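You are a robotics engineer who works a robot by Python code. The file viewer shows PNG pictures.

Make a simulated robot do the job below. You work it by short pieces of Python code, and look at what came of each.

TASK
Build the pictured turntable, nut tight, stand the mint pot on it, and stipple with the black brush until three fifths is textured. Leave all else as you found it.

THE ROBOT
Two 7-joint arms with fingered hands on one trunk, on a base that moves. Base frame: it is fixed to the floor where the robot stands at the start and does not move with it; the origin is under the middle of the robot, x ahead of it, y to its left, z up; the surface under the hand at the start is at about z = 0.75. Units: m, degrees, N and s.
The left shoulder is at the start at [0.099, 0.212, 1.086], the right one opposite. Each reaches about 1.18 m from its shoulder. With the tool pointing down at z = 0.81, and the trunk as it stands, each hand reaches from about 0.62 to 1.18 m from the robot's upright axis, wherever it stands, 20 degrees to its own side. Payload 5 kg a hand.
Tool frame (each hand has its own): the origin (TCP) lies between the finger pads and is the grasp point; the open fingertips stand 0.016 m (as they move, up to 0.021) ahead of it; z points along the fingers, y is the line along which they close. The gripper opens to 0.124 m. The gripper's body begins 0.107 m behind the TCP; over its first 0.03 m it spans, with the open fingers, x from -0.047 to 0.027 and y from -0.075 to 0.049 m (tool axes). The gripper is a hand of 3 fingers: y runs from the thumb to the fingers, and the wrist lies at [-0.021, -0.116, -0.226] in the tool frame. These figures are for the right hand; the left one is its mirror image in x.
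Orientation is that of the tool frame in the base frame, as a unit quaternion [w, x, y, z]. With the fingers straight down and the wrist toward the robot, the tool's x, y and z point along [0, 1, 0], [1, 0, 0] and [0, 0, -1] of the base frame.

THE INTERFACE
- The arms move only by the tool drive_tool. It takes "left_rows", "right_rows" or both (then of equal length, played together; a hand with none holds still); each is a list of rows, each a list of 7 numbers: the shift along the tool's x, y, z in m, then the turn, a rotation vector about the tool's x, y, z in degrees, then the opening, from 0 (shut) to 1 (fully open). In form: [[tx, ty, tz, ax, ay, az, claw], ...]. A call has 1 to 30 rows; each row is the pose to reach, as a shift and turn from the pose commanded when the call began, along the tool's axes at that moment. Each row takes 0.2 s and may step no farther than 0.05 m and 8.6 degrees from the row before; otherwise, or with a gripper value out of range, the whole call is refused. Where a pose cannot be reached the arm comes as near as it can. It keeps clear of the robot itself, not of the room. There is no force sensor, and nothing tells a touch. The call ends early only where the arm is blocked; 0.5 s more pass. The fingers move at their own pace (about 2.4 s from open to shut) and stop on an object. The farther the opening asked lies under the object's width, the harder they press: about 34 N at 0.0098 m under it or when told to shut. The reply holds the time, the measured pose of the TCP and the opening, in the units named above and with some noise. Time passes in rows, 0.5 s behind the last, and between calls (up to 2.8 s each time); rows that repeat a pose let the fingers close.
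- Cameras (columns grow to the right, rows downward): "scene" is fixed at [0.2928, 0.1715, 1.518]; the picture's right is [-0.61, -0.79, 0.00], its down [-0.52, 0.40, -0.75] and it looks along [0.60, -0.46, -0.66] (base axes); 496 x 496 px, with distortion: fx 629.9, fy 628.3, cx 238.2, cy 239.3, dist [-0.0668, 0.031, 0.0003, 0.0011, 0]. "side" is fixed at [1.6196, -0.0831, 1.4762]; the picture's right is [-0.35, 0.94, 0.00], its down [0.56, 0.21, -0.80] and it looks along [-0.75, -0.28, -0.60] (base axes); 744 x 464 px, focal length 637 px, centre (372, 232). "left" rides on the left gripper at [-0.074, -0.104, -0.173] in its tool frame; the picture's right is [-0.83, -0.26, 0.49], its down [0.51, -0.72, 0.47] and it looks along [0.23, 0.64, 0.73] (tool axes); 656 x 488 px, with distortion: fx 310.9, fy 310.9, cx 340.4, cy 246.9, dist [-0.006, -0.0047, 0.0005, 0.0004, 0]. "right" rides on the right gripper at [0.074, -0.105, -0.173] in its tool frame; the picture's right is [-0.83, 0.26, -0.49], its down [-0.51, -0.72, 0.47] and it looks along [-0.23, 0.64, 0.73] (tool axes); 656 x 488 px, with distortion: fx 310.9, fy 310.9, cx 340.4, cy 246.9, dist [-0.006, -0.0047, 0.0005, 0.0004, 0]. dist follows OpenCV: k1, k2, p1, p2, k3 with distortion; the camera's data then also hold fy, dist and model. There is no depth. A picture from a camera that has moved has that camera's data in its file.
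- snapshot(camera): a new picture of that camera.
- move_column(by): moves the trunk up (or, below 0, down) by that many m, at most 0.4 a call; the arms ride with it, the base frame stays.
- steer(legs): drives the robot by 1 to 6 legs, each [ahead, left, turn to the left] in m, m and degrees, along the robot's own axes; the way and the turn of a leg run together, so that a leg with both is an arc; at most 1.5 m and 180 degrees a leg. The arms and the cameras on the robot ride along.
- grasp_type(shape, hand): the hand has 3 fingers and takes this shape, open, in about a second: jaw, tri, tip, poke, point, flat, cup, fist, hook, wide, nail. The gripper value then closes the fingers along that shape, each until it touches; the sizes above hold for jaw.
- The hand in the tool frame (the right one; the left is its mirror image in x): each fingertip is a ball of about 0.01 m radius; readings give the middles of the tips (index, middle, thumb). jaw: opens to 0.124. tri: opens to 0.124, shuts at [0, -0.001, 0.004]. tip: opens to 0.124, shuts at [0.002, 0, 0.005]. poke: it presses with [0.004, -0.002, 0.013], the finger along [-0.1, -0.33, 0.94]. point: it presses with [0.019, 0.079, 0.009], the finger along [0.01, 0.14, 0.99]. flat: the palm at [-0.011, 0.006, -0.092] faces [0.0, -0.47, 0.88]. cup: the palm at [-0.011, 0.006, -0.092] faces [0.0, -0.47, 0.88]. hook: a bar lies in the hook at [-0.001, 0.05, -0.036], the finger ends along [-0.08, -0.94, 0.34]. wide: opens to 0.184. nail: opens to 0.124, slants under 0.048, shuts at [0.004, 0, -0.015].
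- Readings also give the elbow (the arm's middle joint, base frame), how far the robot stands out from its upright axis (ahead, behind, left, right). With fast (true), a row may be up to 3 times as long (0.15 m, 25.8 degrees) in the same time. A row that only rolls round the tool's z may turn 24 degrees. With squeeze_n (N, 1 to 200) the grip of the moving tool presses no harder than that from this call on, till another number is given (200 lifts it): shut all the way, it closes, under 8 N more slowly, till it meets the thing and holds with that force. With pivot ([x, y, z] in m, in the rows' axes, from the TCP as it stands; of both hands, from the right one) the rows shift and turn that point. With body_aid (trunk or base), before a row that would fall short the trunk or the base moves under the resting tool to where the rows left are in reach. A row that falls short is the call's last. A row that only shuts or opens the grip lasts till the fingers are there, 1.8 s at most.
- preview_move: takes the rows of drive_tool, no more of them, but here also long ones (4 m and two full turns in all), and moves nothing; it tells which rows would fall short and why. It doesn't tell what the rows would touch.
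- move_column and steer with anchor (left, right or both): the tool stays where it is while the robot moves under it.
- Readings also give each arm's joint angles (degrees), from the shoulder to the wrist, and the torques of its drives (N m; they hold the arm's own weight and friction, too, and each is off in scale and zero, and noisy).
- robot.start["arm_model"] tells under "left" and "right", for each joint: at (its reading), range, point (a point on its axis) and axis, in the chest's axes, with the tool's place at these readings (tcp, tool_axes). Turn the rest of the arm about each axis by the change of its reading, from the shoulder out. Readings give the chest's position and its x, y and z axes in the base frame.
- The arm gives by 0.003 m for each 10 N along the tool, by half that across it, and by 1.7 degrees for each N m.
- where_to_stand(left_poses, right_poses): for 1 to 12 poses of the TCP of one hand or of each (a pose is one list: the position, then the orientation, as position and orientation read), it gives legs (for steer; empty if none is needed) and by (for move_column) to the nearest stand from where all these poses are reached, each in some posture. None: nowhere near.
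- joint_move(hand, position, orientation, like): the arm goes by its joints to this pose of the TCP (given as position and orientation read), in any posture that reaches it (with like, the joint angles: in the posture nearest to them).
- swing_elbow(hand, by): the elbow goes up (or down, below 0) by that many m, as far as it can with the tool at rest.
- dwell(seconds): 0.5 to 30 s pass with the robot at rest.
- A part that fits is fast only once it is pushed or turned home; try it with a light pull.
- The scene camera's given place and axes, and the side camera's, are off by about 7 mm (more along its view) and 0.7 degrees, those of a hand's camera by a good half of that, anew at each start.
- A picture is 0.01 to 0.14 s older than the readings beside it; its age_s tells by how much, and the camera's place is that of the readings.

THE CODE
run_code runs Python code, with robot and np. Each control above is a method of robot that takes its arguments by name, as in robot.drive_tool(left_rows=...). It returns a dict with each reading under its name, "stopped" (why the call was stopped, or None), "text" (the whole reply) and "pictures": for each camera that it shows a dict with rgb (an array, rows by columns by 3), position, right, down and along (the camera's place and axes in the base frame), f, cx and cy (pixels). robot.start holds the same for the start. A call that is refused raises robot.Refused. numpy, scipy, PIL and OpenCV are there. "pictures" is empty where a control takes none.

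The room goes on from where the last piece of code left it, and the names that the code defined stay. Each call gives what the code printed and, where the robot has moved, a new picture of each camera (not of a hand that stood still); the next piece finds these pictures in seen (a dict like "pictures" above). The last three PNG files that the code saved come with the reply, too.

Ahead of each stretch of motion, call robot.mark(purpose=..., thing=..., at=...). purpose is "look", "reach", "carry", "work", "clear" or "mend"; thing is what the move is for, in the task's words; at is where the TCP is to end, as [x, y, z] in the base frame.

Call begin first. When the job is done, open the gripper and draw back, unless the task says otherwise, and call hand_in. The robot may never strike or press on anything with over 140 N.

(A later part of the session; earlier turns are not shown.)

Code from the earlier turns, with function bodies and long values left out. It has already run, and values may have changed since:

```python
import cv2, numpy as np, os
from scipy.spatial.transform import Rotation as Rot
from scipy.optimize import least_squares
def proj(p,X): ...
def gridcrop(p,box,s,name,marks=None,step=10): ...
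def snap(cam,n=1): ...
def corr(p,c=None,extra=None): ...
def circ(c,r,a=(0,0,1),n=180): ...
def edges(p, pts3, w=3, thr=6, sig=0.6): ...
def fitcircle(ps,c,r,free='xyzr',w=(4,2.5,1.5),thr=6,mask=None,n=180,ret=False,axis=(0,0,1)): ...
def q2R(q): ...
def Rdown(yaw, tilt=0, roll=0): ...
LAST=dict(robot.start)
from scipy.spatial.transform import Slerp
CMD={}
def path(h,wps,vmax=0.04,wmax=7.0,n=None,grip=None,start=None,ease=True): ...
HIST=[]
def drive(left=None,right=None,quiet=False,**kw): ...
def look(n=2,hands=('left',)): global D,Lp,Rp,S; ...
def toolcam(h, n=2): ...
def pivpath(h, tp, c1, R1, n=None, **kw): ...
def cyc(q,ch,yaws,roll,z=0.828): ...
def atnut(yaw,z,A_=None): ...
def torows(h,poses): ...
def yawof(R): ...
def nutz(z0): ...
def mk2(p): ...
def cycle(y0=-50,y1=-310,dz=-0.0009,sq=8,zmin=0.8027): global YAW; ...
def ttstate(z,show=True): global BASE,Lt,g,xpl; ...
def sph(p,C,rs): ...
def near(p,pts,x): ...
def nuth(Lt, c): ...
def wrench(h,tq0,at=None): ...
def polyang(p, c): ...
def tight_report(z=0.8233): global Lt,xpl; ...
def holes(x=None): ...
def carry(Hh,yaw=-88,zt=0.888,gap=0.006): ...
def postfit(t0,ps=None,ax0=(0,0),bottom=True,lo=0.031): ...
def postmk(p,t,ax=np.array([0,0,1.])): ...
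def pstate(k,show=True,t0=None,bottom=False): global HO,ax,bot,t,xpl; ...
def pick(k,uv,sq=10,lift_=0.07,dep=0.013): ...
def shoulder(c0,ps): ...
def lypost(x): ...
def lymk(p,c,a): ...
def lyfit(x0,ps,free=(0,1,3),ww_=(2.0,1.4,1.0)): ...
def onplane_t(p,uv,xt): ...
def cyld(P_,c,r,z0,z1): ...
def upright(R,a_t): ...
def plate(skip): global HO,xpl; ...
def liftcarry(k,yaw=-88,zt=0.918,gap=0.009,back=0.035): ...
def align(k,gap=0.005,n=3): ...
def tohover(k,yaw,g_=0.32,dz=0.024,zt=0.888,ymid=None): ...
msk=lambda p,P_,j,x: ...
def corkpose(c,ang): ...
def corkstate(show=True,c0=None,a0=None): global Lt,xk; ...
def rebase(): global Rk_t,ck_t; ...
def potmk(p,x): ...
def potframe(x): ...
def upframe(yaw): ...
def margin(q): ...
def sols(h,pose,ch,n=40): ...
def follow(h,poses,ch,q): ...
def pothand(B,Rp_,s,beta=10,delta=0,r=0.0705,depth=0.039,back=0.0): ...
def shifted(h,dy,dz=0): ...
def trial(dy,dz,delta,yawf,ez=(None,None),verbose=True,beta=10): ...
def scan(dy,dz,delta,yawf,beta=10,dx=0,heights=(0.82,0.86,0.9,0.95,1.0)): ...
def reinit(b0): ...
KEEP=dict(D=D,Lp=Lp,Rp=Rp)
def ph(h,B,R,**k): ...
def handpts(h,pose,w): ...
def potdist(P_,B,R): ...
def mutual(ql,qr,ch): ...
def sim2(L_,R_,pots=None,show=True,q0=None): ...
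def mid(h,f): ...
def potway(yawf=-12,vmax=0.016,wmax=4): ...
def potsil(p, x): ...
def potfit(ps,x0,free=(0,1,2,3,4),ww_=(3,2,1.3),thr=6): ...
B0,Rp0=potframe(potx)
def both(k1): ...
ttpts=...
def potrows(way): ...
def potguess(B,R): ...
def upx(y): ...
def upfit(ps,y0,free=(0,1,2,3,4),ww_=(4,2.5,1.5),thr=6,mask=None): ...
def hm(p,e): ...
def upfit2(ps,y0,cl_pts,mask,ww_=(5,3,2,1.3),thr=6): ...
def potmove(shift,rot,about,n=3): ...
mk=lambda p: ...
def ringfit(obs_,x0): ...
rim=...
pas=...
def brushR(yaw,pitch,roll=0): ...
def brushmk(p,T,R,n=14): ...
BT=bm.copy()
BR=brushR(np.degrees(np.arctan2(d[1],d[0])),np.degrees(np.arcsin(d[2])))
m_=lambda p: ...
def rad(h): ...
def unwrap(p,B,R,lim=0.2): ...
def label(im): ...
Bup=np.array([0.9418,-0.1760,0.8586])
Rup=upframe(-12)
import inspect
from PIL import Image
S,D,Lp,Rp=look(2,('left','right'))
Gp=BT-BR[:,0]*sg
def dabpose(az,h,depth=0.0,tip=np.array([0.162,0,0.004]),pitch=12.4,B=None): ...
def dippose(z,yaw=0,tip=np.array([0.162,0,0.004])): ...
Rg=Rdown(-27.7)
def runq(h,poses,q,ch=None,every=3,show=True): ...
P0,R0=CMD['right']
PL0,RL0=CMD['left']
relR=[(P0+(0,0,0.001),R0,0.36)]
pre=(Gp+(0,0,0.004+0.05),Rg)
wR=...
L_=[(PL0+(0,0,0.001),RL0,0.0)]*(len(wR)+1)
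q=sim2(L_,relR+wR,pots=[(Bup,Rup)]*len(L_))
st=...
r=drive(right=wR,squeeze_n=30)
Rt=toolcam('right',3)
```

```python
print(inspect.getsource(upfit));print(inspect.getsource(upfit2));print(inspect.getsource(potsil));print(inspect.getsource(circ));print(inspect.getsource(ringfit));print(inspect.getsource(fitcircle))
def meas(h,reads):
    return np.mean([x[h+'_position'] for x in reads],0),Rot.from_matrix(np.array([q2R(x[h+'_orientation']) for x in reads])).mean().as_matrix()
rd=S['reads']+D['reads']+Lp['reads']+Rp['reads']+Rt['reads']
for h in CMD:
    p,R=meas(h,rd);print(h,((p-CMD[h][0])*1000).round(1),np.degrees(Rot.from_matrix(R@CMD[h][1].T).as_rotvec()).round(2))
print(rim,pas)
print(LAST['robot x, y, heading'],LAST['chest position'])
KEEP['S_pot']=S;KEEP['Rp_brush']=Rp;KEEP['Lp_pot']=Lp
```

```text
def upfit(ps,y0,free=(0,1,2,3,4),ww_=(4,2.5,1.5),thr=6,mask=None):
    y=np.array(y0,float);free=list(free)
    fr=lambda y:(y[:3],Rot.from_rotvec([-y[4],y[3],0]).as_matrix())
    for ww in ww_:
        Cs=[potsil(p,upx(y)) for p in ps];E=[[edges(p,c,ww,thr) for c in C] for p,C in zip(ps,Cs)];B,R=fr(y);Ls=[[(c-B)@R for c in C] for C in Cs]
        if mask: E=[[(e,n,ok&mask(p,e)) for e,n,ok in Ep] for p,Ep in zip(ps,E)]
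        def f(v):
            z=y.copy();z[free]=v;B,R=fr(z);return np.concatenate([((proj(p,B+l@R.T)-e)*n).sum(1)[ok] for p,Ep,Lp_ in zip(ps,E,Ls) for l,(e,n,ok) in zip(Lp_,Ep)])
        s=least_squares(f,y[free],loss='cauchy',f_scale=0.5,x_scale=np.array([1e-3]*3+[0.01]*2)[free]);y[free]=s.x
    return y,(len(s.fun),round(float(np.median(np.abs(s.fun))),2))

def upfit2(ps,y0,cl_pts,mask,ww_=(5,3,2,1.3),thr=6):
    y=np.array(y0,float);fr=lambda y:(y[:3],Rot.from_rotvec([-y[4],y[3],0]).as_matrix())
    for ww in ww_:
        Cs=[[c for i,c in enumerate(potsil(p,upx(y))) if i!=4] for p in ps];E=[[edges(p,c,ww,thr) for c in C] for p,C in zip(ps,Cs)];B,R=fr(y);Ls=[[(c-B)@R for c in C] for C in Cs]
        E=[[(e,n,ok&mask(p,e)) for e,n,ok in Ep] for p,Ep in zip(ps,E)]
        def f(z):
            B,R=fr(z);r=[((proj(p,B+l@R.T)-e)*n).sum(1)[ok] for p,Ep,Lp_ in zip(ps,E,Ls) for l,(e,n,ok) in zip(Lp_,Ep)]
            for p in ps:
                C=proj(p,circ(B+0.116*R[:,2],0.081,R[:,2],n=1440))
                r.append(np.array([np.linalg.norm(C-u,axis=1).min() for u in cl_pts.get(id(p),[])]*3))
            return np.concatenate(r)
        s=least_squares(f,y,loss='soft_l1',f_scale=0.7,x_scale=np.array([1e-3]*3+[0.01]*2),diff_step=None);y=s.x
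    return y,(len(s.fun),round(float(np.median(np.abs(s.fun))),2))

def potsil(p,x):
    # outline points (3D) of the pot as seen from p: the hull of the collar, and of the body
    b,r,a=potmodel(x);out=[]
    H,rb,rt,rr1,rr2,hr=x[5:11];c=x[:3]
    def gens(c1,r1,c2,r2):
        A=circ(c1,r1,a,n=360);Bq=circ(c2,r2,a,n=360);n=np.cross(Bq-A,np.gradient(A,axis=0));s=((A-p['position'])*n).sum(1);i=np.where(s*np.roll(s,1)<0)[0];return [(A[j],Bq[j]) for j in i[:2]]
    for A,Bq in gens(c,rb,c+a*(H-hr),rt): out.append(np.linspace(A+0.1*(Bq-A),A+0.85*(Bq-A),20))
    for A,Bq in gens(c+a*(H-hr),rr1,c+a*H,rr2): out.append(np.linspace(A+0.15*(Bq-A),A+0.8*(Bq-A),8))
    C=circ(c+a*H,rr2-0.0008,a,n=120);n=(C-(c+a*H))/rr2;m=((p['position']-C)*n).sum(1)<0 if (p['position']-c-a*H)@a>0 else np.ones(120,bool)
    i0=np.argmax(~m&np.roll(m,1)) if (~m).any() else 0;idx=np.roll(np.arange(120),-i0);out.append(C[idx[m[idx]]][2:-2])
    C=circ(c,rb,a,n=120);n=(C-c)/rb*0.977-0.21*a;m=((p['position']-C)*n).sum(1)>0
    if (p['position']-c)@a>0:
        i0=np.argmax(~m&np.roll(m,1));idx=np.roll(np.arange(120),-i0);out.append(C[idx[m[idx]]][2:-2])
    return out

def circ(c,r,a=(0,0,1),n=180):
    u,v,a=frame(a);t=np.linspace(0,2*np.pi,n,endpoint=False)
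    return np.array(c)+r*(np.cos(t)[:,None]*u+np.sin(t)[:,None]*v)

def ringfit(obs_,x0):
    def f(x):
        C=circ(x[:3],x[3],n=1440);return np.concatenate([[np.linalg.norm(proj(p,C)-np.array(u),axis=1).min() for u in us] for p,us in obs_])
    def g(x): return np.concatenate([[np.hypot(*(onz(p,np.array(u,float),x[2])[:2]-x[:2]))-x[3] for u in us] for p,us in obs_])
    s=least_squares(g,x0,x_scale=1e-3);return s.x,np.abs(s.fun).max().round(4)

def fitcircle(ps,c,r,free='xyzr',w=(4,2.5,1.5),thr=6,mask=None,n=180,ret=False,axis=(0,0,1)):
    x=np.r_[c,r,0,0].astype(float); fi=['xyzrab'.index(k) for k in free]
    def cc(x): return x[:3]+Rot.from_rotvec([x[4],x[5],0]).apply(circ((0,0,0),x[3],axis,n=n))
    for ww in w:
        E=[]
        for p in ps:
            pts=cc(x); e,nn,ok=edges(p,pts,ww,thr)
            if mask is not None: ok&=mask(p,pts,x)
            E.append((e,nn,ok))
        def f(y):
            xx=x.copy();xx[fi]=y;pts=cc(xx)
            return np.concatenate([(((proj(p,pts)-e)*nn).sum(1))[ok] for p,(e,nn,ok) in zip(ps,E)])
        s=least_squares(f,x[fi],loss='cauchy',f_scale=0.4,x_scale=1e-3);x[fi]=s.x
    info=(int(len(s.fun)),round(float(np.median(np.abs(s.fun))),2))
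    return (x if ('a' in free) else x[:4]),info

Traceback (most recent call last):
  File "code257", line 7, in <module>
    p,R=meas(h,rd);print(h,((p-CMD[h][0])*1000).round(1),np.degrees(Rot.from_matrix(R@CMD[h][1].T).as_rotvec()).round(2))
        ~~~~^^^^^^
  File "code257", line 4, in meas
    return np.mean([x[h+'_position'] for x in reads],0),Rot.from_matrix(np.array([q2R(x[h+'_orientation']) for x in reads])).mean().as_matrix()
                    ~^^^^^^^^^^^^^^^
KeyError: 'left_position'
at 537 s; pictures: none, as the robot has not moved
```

```python
print(S['reads'][0].keys()); print(Rp['reads'][0].keys()); print(Rp['reads'][0]['text'][:800])
for h in CMD:
    print(h,((np.array(LAST[h+'_position'])-CMD[h][0])*1000).round(1))
print(rim,pas)
print(LAST['robot x, y, heading'],LAST['chest position'])
KEEP['S_pot']=S;KEEP['Rp_brush']=Rp;KEEP['Lp_pot']=Lp
print([(h,((np.array(x[2][h+'_position'])-x[1][0])*1000).round(1)) for x in HIST[-14:] for h in [x[0]]])
print((Rp['position']-Rt['position'])*1000)
```

```text
dict_keys(['stopped', 'text', 'taken'])
dict_keys(['stopped', 'text', 'taken'])
taken
left [-1.5  0.6 -0. ]
right [-2.   1.8  0.2]
[ 0.6594 -0.2451  0.8774  0.0375] [ 0.6595 -0.2453  0.7919  0.0289]
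[0.8296, 0.5996, -90.0] [0.8318, 0.5544, 1.2903]
[('right', array([ 0.3,  0.2, -0.2])), ('left', array([-0.7,  1.6,  0.8])), ('right', array([ 0.6,  1.7, -0.2])), ('left', array([-1.5,  2.1, -3.5])), ('right', array([ 1. ,  0.3, -2.8])), ('left', array([-3.6,  0.5, -3.6])), ('right', array([ 0.3, -0.5, -3.4])), ('left', array([-1.9,  0.1, -3.2])), ('right', array([ 2.4,  1.8, -4.1])), ('left', array([-2.9,  1. ,  1.7])), ('right', array([0.8, 0.3, 2.8])), ('left', array([-1.6,  1.6, -0.3])), ('right', array([-1.2,  1.8, -1.2])), ('right', array([-2. ,  1.8,  0.2]))]
[-1.9613 -1.0533  1.4814]
at 537 s; pictures: none, as the robot has not moved
```

```python
y,info=upfit([S],np.r_[Bup,0,0],free=(0,1));print('S',y,info)
y2,info=upfit([S,Rp,Lp],np.r_[Bup,0,0],free=(0,1,3,4));print('all',y2,np.degrees(y2[3:]),info)
print('cork',fitcircle([S],(0.9423,-0.1762,0.8586),0.074,'xy'),fitcircle([Rp],(0.9423,-0.1762,0.8586),0.074,'xy'))
print('rim',fitcircle([Rp],rim[:3],rim[3],'xy'),fitcircle([Rt],rim[:3],rim[3],'xy'))
mk=lambda p,y:np.vstack([proj(p,c) for c in potsil(p,upx(y))]+[proj(p,circ((0.9423,-0.1762,0.8586),0.074,n=60))])
gridcrop(S,(70,120,240,340),5,'a.png',mk(S,y),step=20)
gridcrop(Rp,(160,230,310,370),7,'b.png',np.vstack([proj(Rp,circ(rim[:3],rim[3],n=60)),proj(Rp,circ(pas[:3],pas[3],n=60))]))
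gridcrop(Rp,(70,0,290,200),5,'c.png',mk(Rp,y),step=20)
```

```text
S [ 0.949  -0.1746  0.8586  0.      0.    ] (141, 0.24)
all [ 0.9387 -0.1768  0.8586  0.0625  0.0137] [3.5811 0.7835] (218, 0.49)
cork (array([ 0.9422, -0.1751,  0.8586,  0.074 ]), (127, 0.14)) (array([ 0.9392, -0.1765,  0.8586,  0.074 ]), (124, 0.27))
rim (array([ 0.6595, -0.247 ,  0.8774,  0.0375]), (144, 0.39)) (array([ 0.6573, -0.2462,  0.8774,  0.0375]), (136, 0.43))
at 537 s; pictures: a.png, b.png, c.png
```

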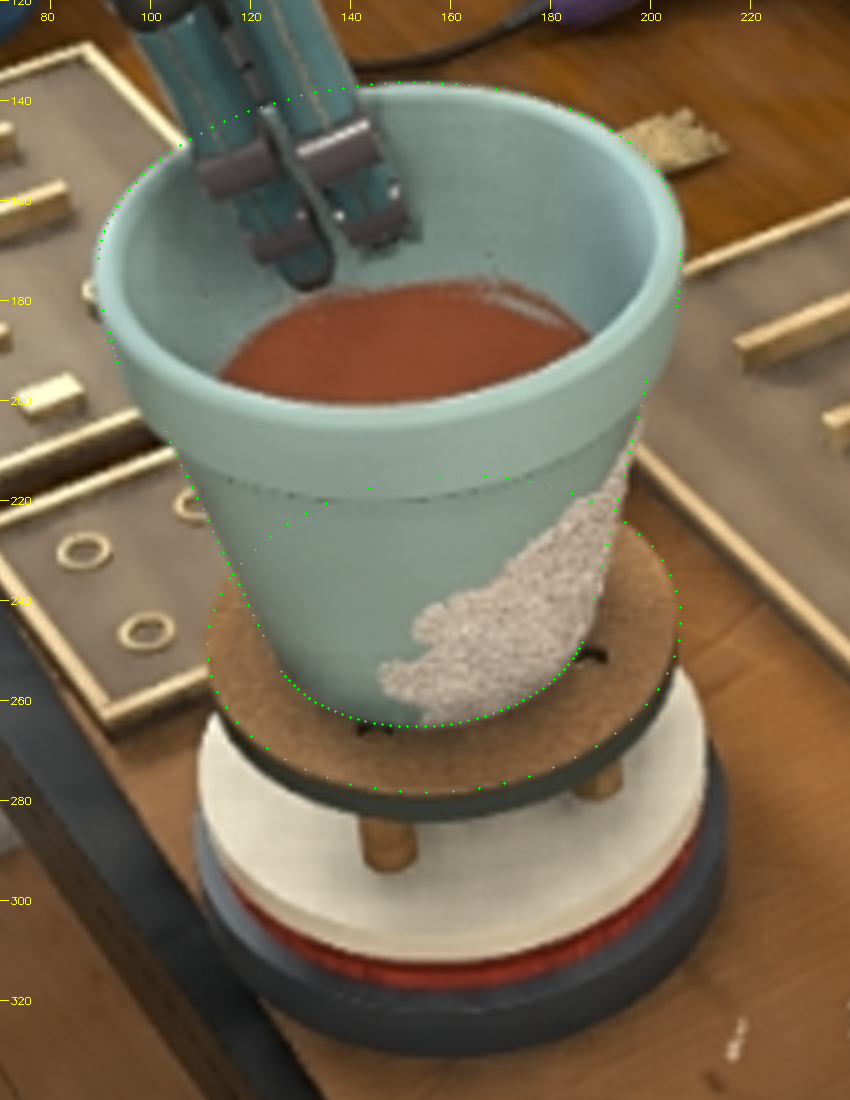

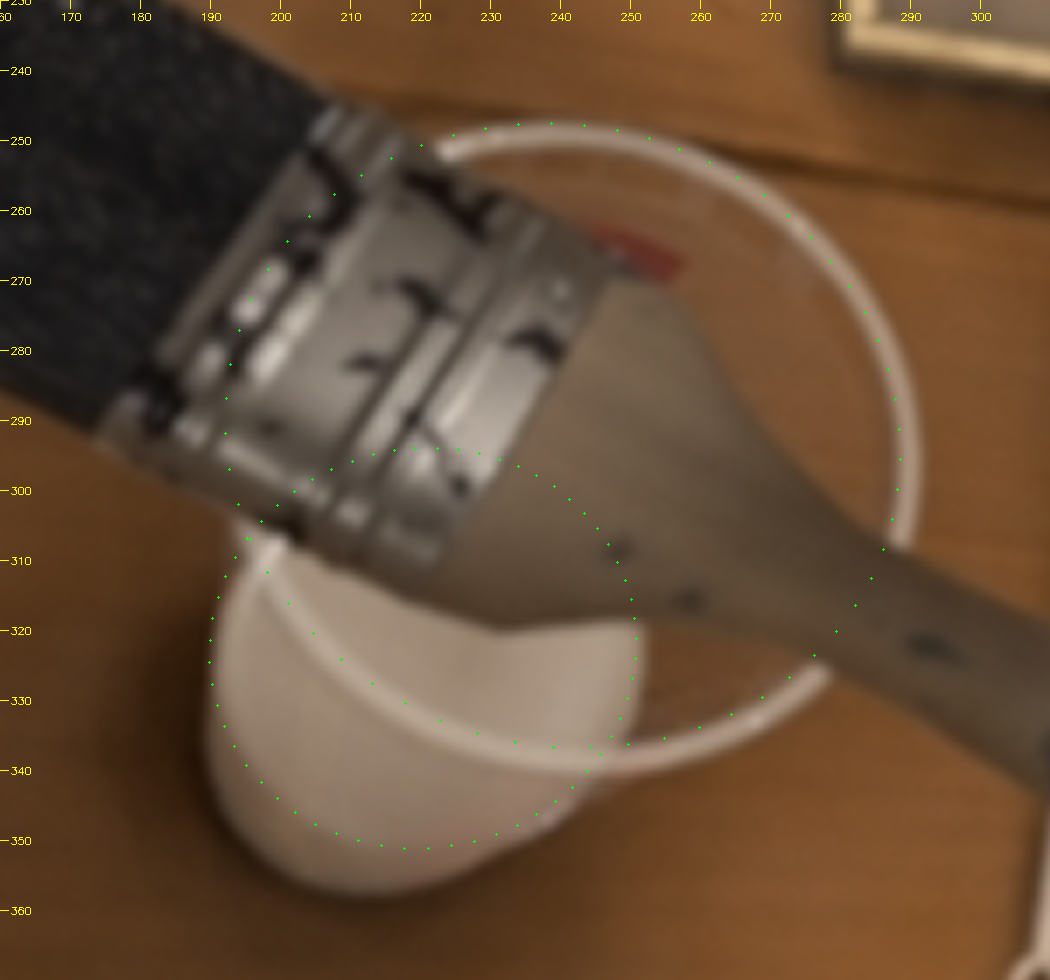

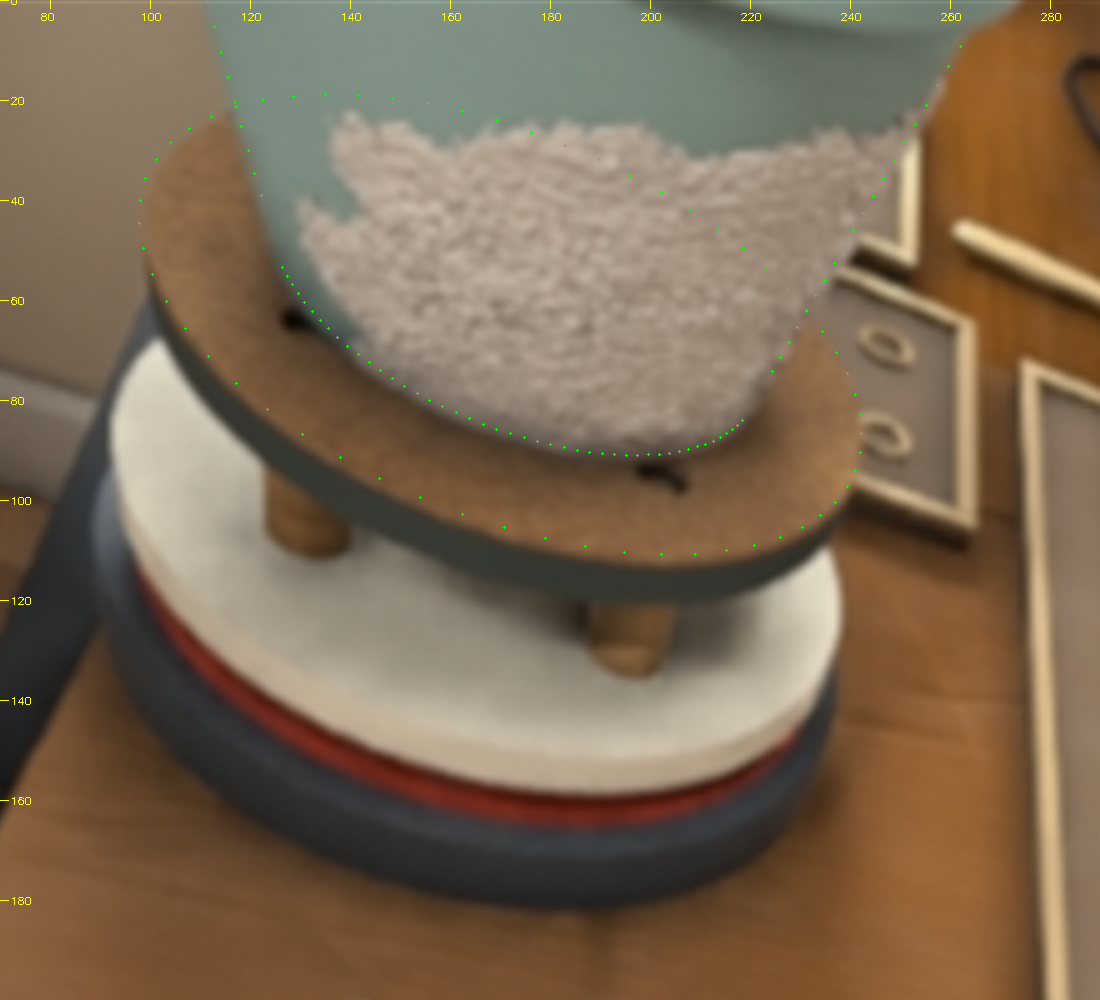

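```python
def partfit(p,y0,parts,free=(0,1),ww_=(5,3,1.5),thr=5,mask=None):
    y=np.array(y0,float);free=list(free);fr=lambda y:(y[:3],Rot.from_rotvec([-y[4],y[3],0]).as_matrix())
    for ww in ww_:
        C=[c for i,c in enumerate(potsil(p,upx(y))) if i in parts];E=[edges(p,c,ww,thr) for c in C];B,R=fr(y);Ls=[(c-B)@R for c in C]
        if mask: E=[(e,n,ok&mask(e)) for e,n,ok in E]
        def f(v):
            z=y.copy();z[free]=v;B,R=fr(z);return np.concatenate([((proj(p,B+l@R.T)-e)*n).sum(1)[ok] for l,(e,n,ok) in zip(Ls,E)])
        s=least_squares(f,y[free],loss='cauchy',f_scale=0.5,x_scale=np.array([1e-3]*3+[0.01]*2)[free]);y[free]=s.x
    return y,len(s.fun),np.median(np.abs(s.fun)).round(2)
y0=np.r_[0.945,-0.175,0.8586,0,0]
print('S foot',partfit(S,y0,(5,)));print('S rim',partfit(S,y,(2,3,4)));print('S gens',partfit(S,y,(0,1)))
print('S all',partfit(S,y,range(6),free=(0,1,3,4)));print('S all z',partfit(S,y,range(6),free=(0,1,2,3,4)))
print('R foot',partfit(Rp,y0,(5,)));print('R foot+gens',partfit(Rp,y0,(0,1,5),free=(0,1,3,4)))
print('L foot',partfit(Lp,y0,(5,)));print('L all',partfit(Lp,y0,range(6),free=(0,1,3,4)))
print('L cork',fitcircle([Lp],(0.9423,-0.1762,0.8586),0.074,'xy',mask=lambda p,pts,x:proj(p,pts)[:,0]>440))
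print(upx(y))
gridcrop(Lp,(280,130,570,440),3.6,'a.png',mk(Lp,np.r_[Bup,0,0]),step=20)
gridcrop(S,(70,120,240,340),5,'b.png',mk(S,np.r_[Bup,0,0]),step=20)
```

```text
S foot (array([ 0.9492, -0.1747,  0.8586,  0.    ,  0.    ]), 46, np.float64(0.19))
S rim (array([ 0.9492, -0.1742,  0.8586,  0.    ,  0.    ]), 59, np.float64(0.15))
S gens (array([ 0.9467, -0.1741,  0.8586,  0.    ,  0.    ]), 38, np.float64(0.15))
S all (array([ 0.9487, -0.1747,  0.8586,  0.0074,  0.001 ]), 144, np.float64(0.23))
S all z (array([ 0.9486, -0.1746,  0.8587,  0.0077,  0.0009]), 144, np.float64(0.23))
R foot (array([ 0.9476, -0.1741,  0.8586,  0.    ,  0.    ]), 43, np.float64(0.18))
R foot+gens (array([ 0.9483, -0.1736,  0.8586, -0.0163, -0.0168]), 61, np.float64(0.26))
L foot (array([ 0.9407, -0.1763,  0.8586,  0.    ,  0.    ]), 40, np.float64(0.12))
L all (array([ 0.9389, -0.1767,  0.8586,  0.054 ,  0.0104]), 95, np.float64(0.31))
L cork (array([ 0.9427, -0.1775,  0.8586,  0.074 ]), (58, 0.15))
[ 0.949  -0.1746  0.8586  0.      1.5708  0.1449  0.0505  0.0761  0.081   0.0831  0.0289]
at 537 s; pictures: a.png, b.png
```

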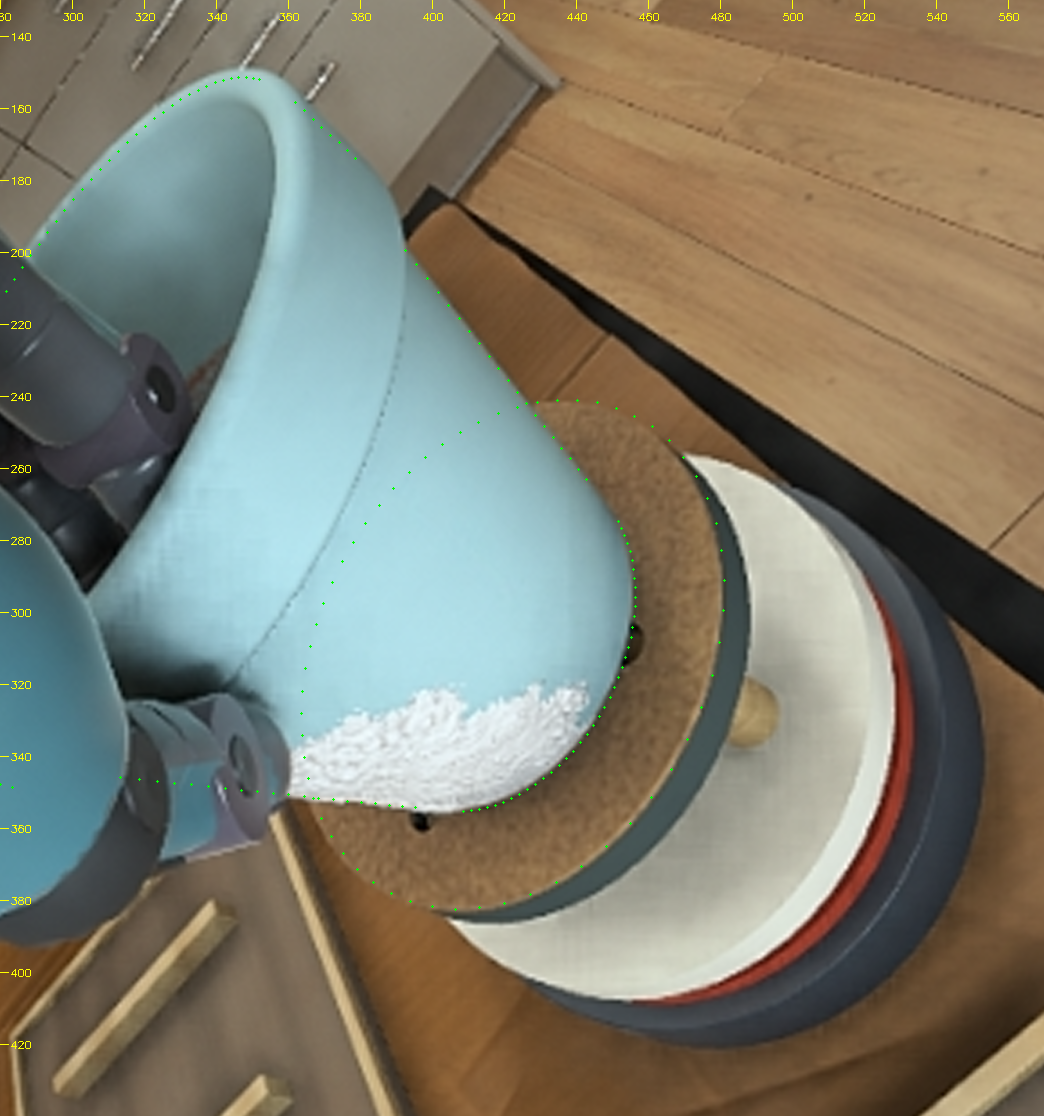

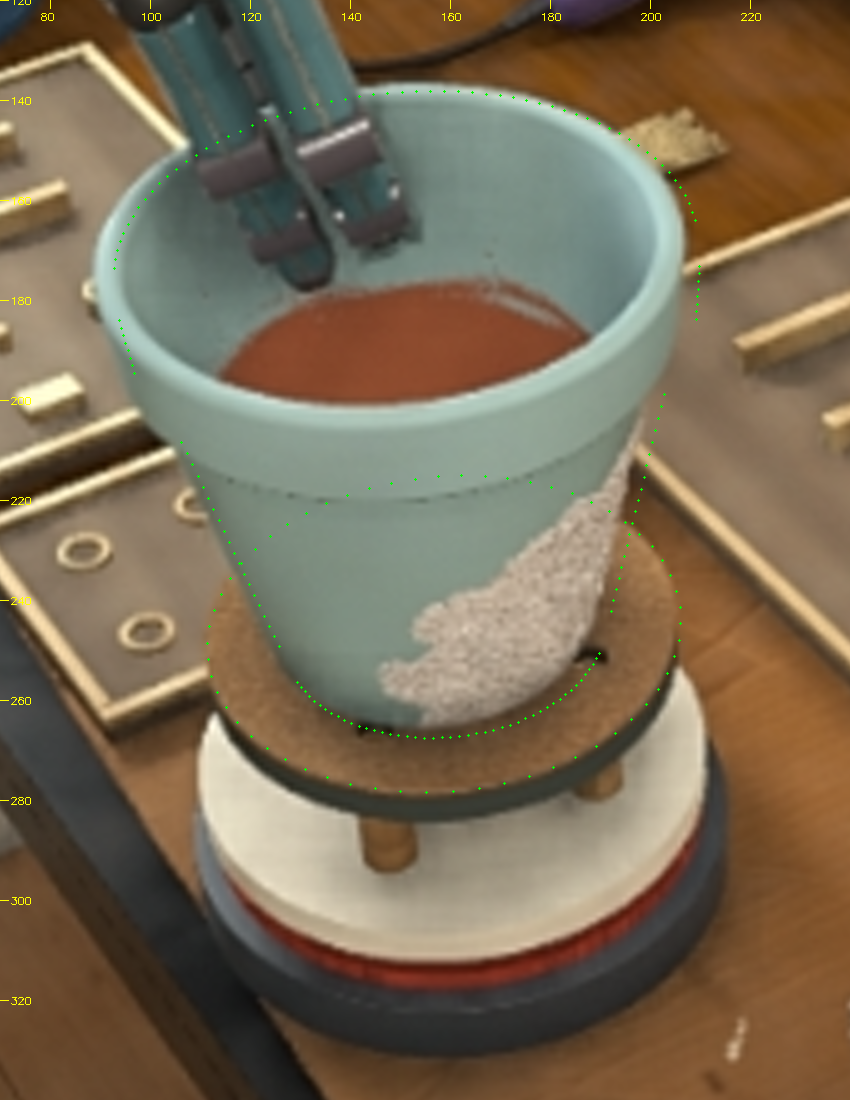

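```python
print(list(KEEP))
def crop(p,box,s): 
    return np.array(Image.fromarray(p['rgb'].astype(np.uint8)).crop(box).resize((int((box[2]-box[0])*s),int((box[3]-box[1])*s)),Image.BICUBIC))
g=lambda a:(255*(a/255.)**0.6).astype(np.uint8)
S8=corr(snap('scene',8));R8=corr(snap('right',8));L8=corr(snap('left',8));D8=corr(snap('side',8))
A=np.vstack([g(crop(S8,(110,230,210,290),10)),g(crop(R8,(110,40,235,115),8))])
Image.fromarray(A).save('a.png')
A=np.hstack([g(crop(L8,(370,240,490,390),6)),g(crop(D8,(415,260,515,385),7.2))])
Image.fromarray(A).save('b.png')
ims=[]
for k in KEEP:
    p=KEEP[k]
    if k.endswith('pot') or k.endswith('brush'): continue
    u=proj(p,B0[None])[0];print(k,u,((p['position']-B0)@Rp0[:,2]).round(3))
    ims.append(g(crop(p,(int(u[0]-70),int(u[1]-70),int(u[0]+70),int(u[1]+70)),3)))
while len(ims)<6: ims.append(ims[0]*0)
Image.fromarray(np.vstack([np.hstack(ims[:3]),np.hstack(ims[3:6])])).save('c.png')
```

```text
['D', 'Lp', 'Rp', 'Lt', 'Rt', 'S', 'D2', 'S_pot', 'Rp_brush', 'Lp_pot']
D [516.9864 244.7146] 0.447
Lp [472.5722 143.885 ] 0.342
Rp [178.0033 350.4738] 0.169
Lt [474.0235 144.837 ] 0.341
Rt [179.436 349.133] 0.17
S [234.7285 361.1822] 0.358
D2 [516.9864 244.7146] 0.447
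at 537 s; pictures: a.png, b.png, c.png
```

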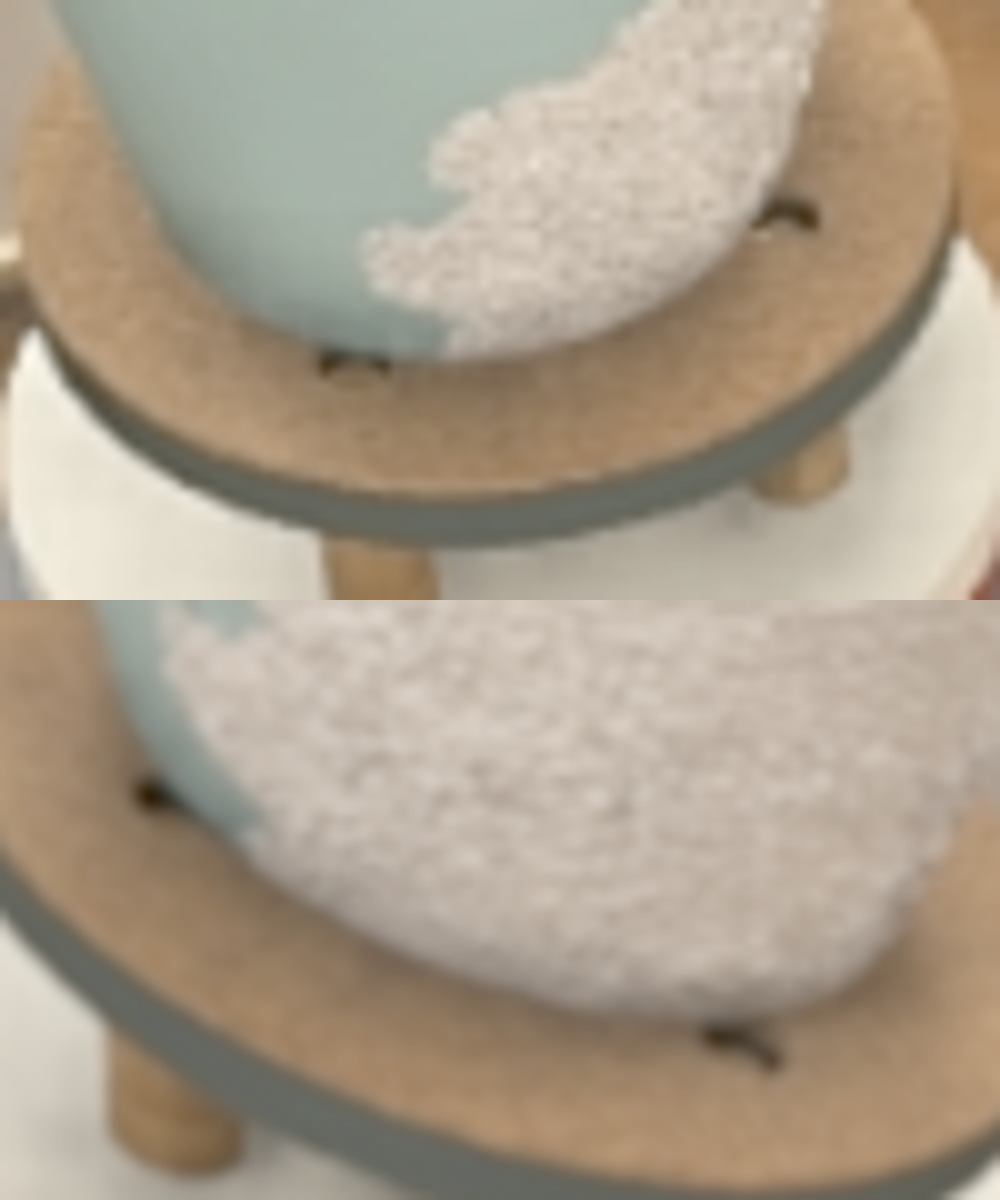

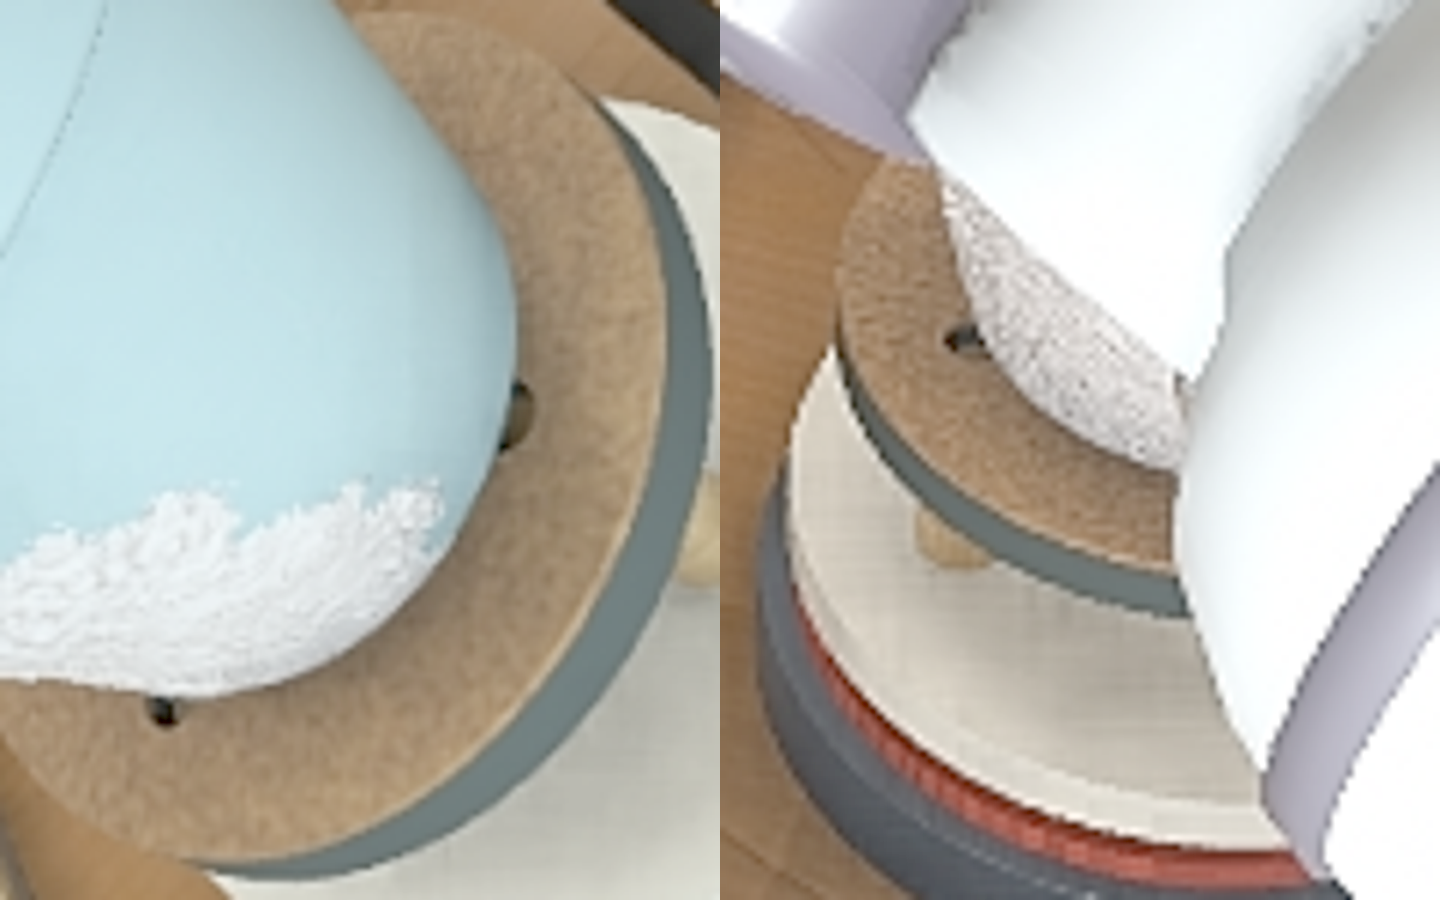

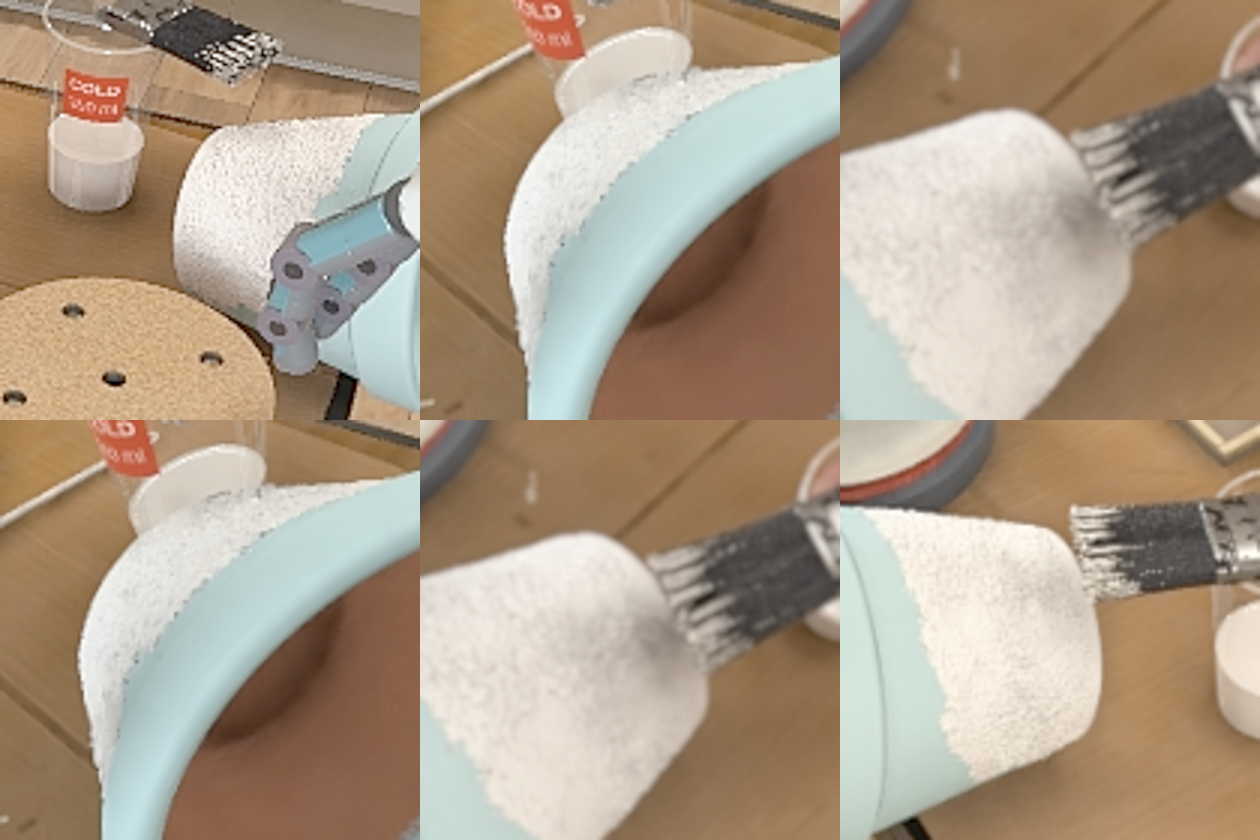

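```python
cS=fitcircle([S8],(0.9423,-0.1762,0.8586),0.074,'xy')[0]
cR=fitcircle([R8],(0.9423,-0.1762,0.8586),0.074,'xy')[0]
cL=fitcircle([L8],(0.9423,-0.1762,0.8586),0.074,'xy',mask=lambda p,pts,x:proj(p,pts)[:,0]>380)[0]
print(cS,cR,cL)
def shifted(p,d): q=dict(p);q['position']=p['position']+np.array(d);return q
Rr_=shifted(R8,cS[:3]-cR[:3]);Lr_=shifted(L8,cS[:3]-cL[:3])
y,info=upfit([S8,Rr_,Lr_],np.r_[0.945,-0.174,0.862,0,0]);print(y,np.degrees(y[3:]),info)
y,info=upfit([S8,Rr_,Lr_],np.r_[0.945,-0.174,0.862,0,0],free=(0,1,2));print(y,info)
# white plate and base: where is the axis?
for nm in ('Cb','base','CB','TT','AXc','Cw','PL','plate'):
    if nm in globals(): print(nm,globals()[nm])
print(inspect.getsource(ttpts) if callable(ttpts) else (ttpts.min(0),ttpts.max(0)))
gridcrop(S8,(70,120,240,340),5,'a.png',mk(S8,y),step=20)
gridcrop(Lr_,(280,130,570,440),3.6,'b.png',mk(Lr_,y),step=20)
```

```text
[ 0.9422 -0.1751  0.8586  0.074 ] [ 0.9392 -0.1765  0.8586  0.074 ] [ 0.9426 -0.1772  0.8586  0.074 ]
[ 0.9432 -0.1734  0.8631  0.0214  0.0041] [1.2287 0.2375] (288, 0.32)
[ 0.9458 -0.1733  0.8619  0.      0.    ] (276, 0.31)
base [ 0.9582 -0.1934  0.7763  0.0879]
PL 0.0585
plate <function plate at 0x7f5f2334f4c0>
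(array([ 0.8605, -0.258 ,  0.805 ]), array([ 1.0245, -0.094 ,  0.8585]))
at 537 s; pictures: a.png, b.png
```

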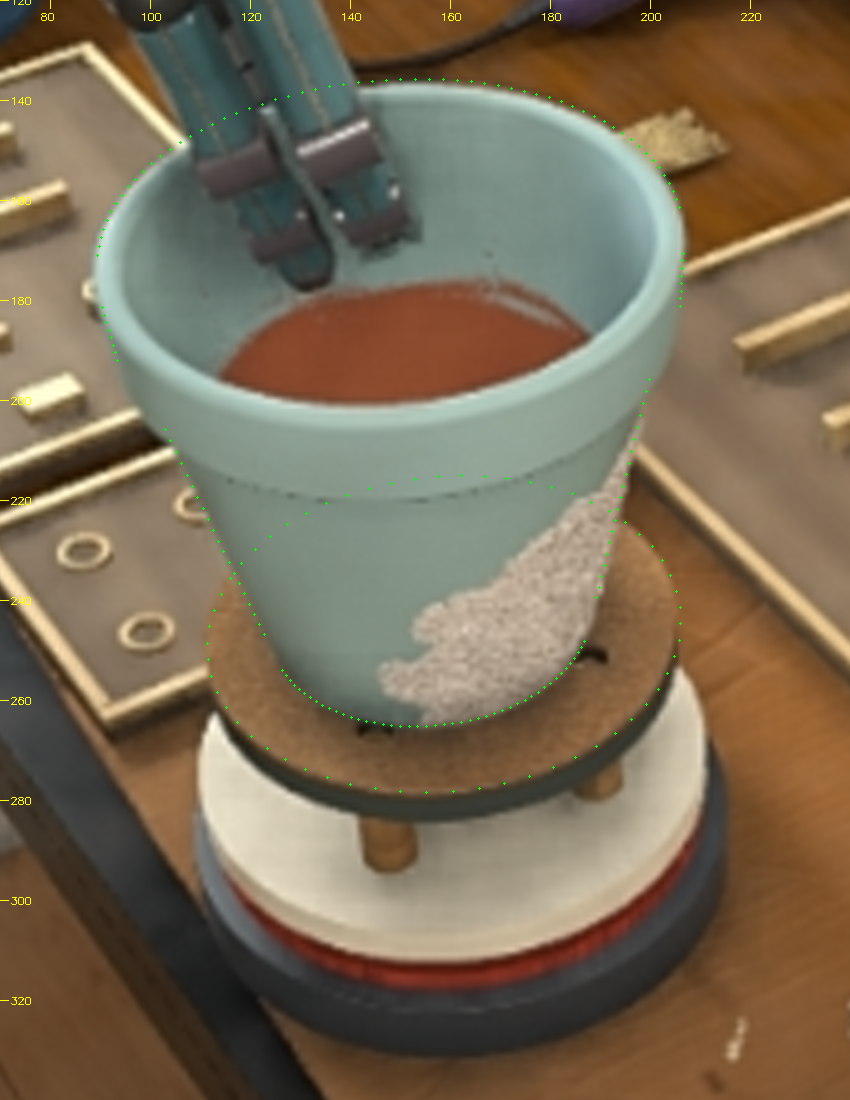

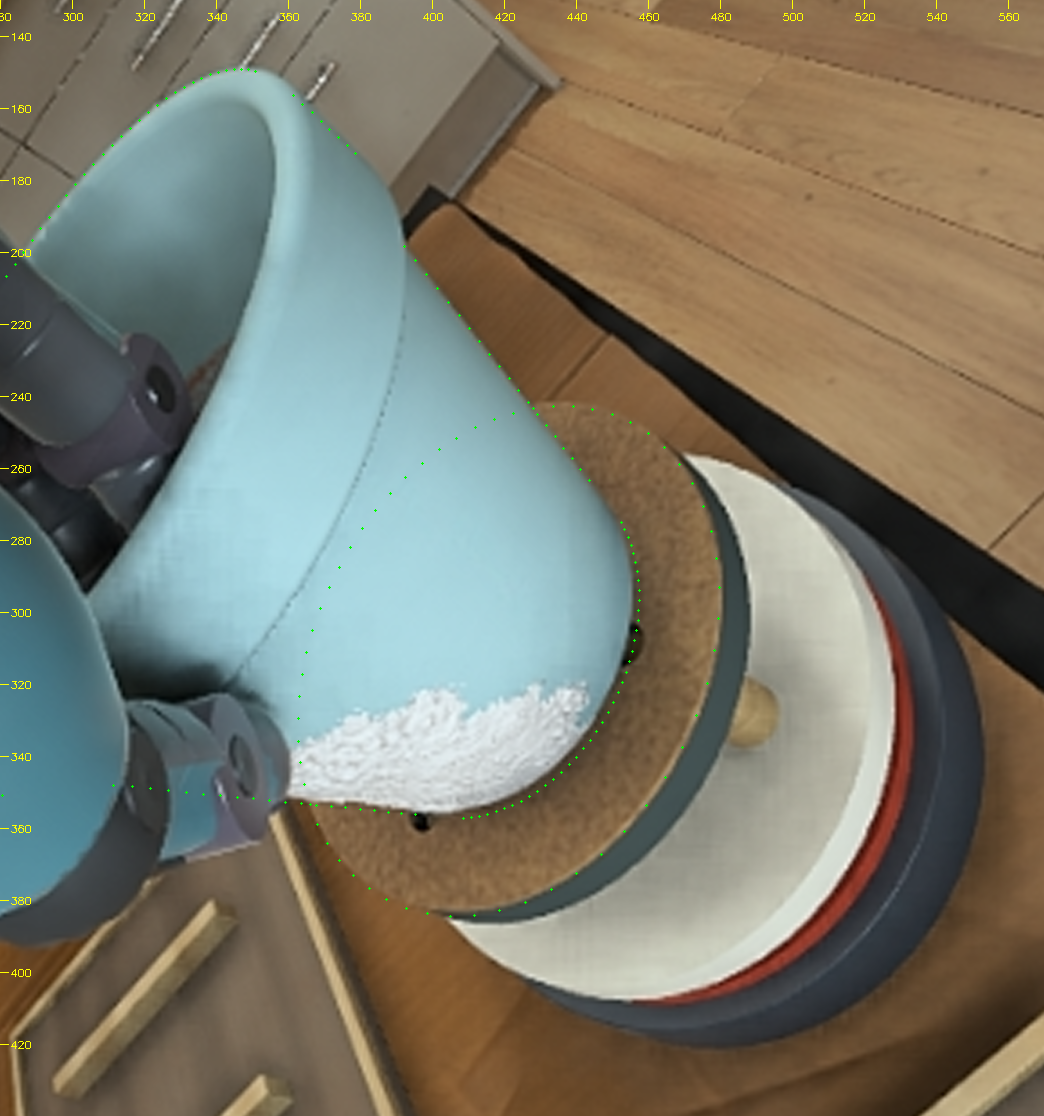

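```python
Bp=np.array([0.9452,-0.1735,0.8625]);AX=np.array([0.9422,-0.1755,0.8586])
Rg=Rdown(-27.7,0,0)
# lean the hand with the handle (its tip end is 2.4 degrees higher)
Rg=np.c_[BR[:,0],-BR[:,1],-BR[:,2]]
yy=np.cross([0,0,-1.],BR[:,0]);yy/=np.linalg.norm(yy);Rg=np.c_[BR[:,0],yy,np.cross(BR[:,0],yy)]
print(Rg.round(3))
Tg=Gp+np.array([0.0008,-0.0008,0])-Rg@np.array([0,0,0.0045])
r=drive(right=path('right',[(Tg,Rg)],vmax=0.02,grip=0.30),squeeze_n=30)
look(3,('right',));Rt=toolcam('right',3)
tips=np.array(r['right_fingertips']);Pm=np.array(r['right_position']);Rm=q2R(r['right_orientation'])
gridcrop(Rp,(220,200,420,400),5,'a.png',np.vstack([brushmk(Rp,BT,BR)]),step=20)
gridcrop(D,(400,120,520,200),9,'b.png',np.vstack([brushmk(D,BT,BR),proj(D,Pm+tips@Rm.T)]),step=20)
print(tips, (Pm+tips@Rm.T-BT)@BR)
```

```text
[[ 0.464  0.886  0.019]
 [ 0.885 -0.464  0.036]
 [ 0.041  0.    -0.999]]
right: cmd [ 0.6227 -0.3     0.8875] meas-cmd mm [-0.4  1.2 -0.8] rot [-0.3 -0.1  0.1] w 0.0369 elbow [0.37 0.13 1.24]
[[ 0.0118  0.027   0.0043]
 [-0.0121  0.0275  0.0049]
 [ 0.0004 -0.0284  0.004 ]] [[-0.1497 -0.0271 -0.0006]
 [-0.1736 -0.0277 -0.0011]
 [-0.1611  0.0283 -0.0005]]
at 538 s; pictures: scene, right, side, a.png, b.png
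```

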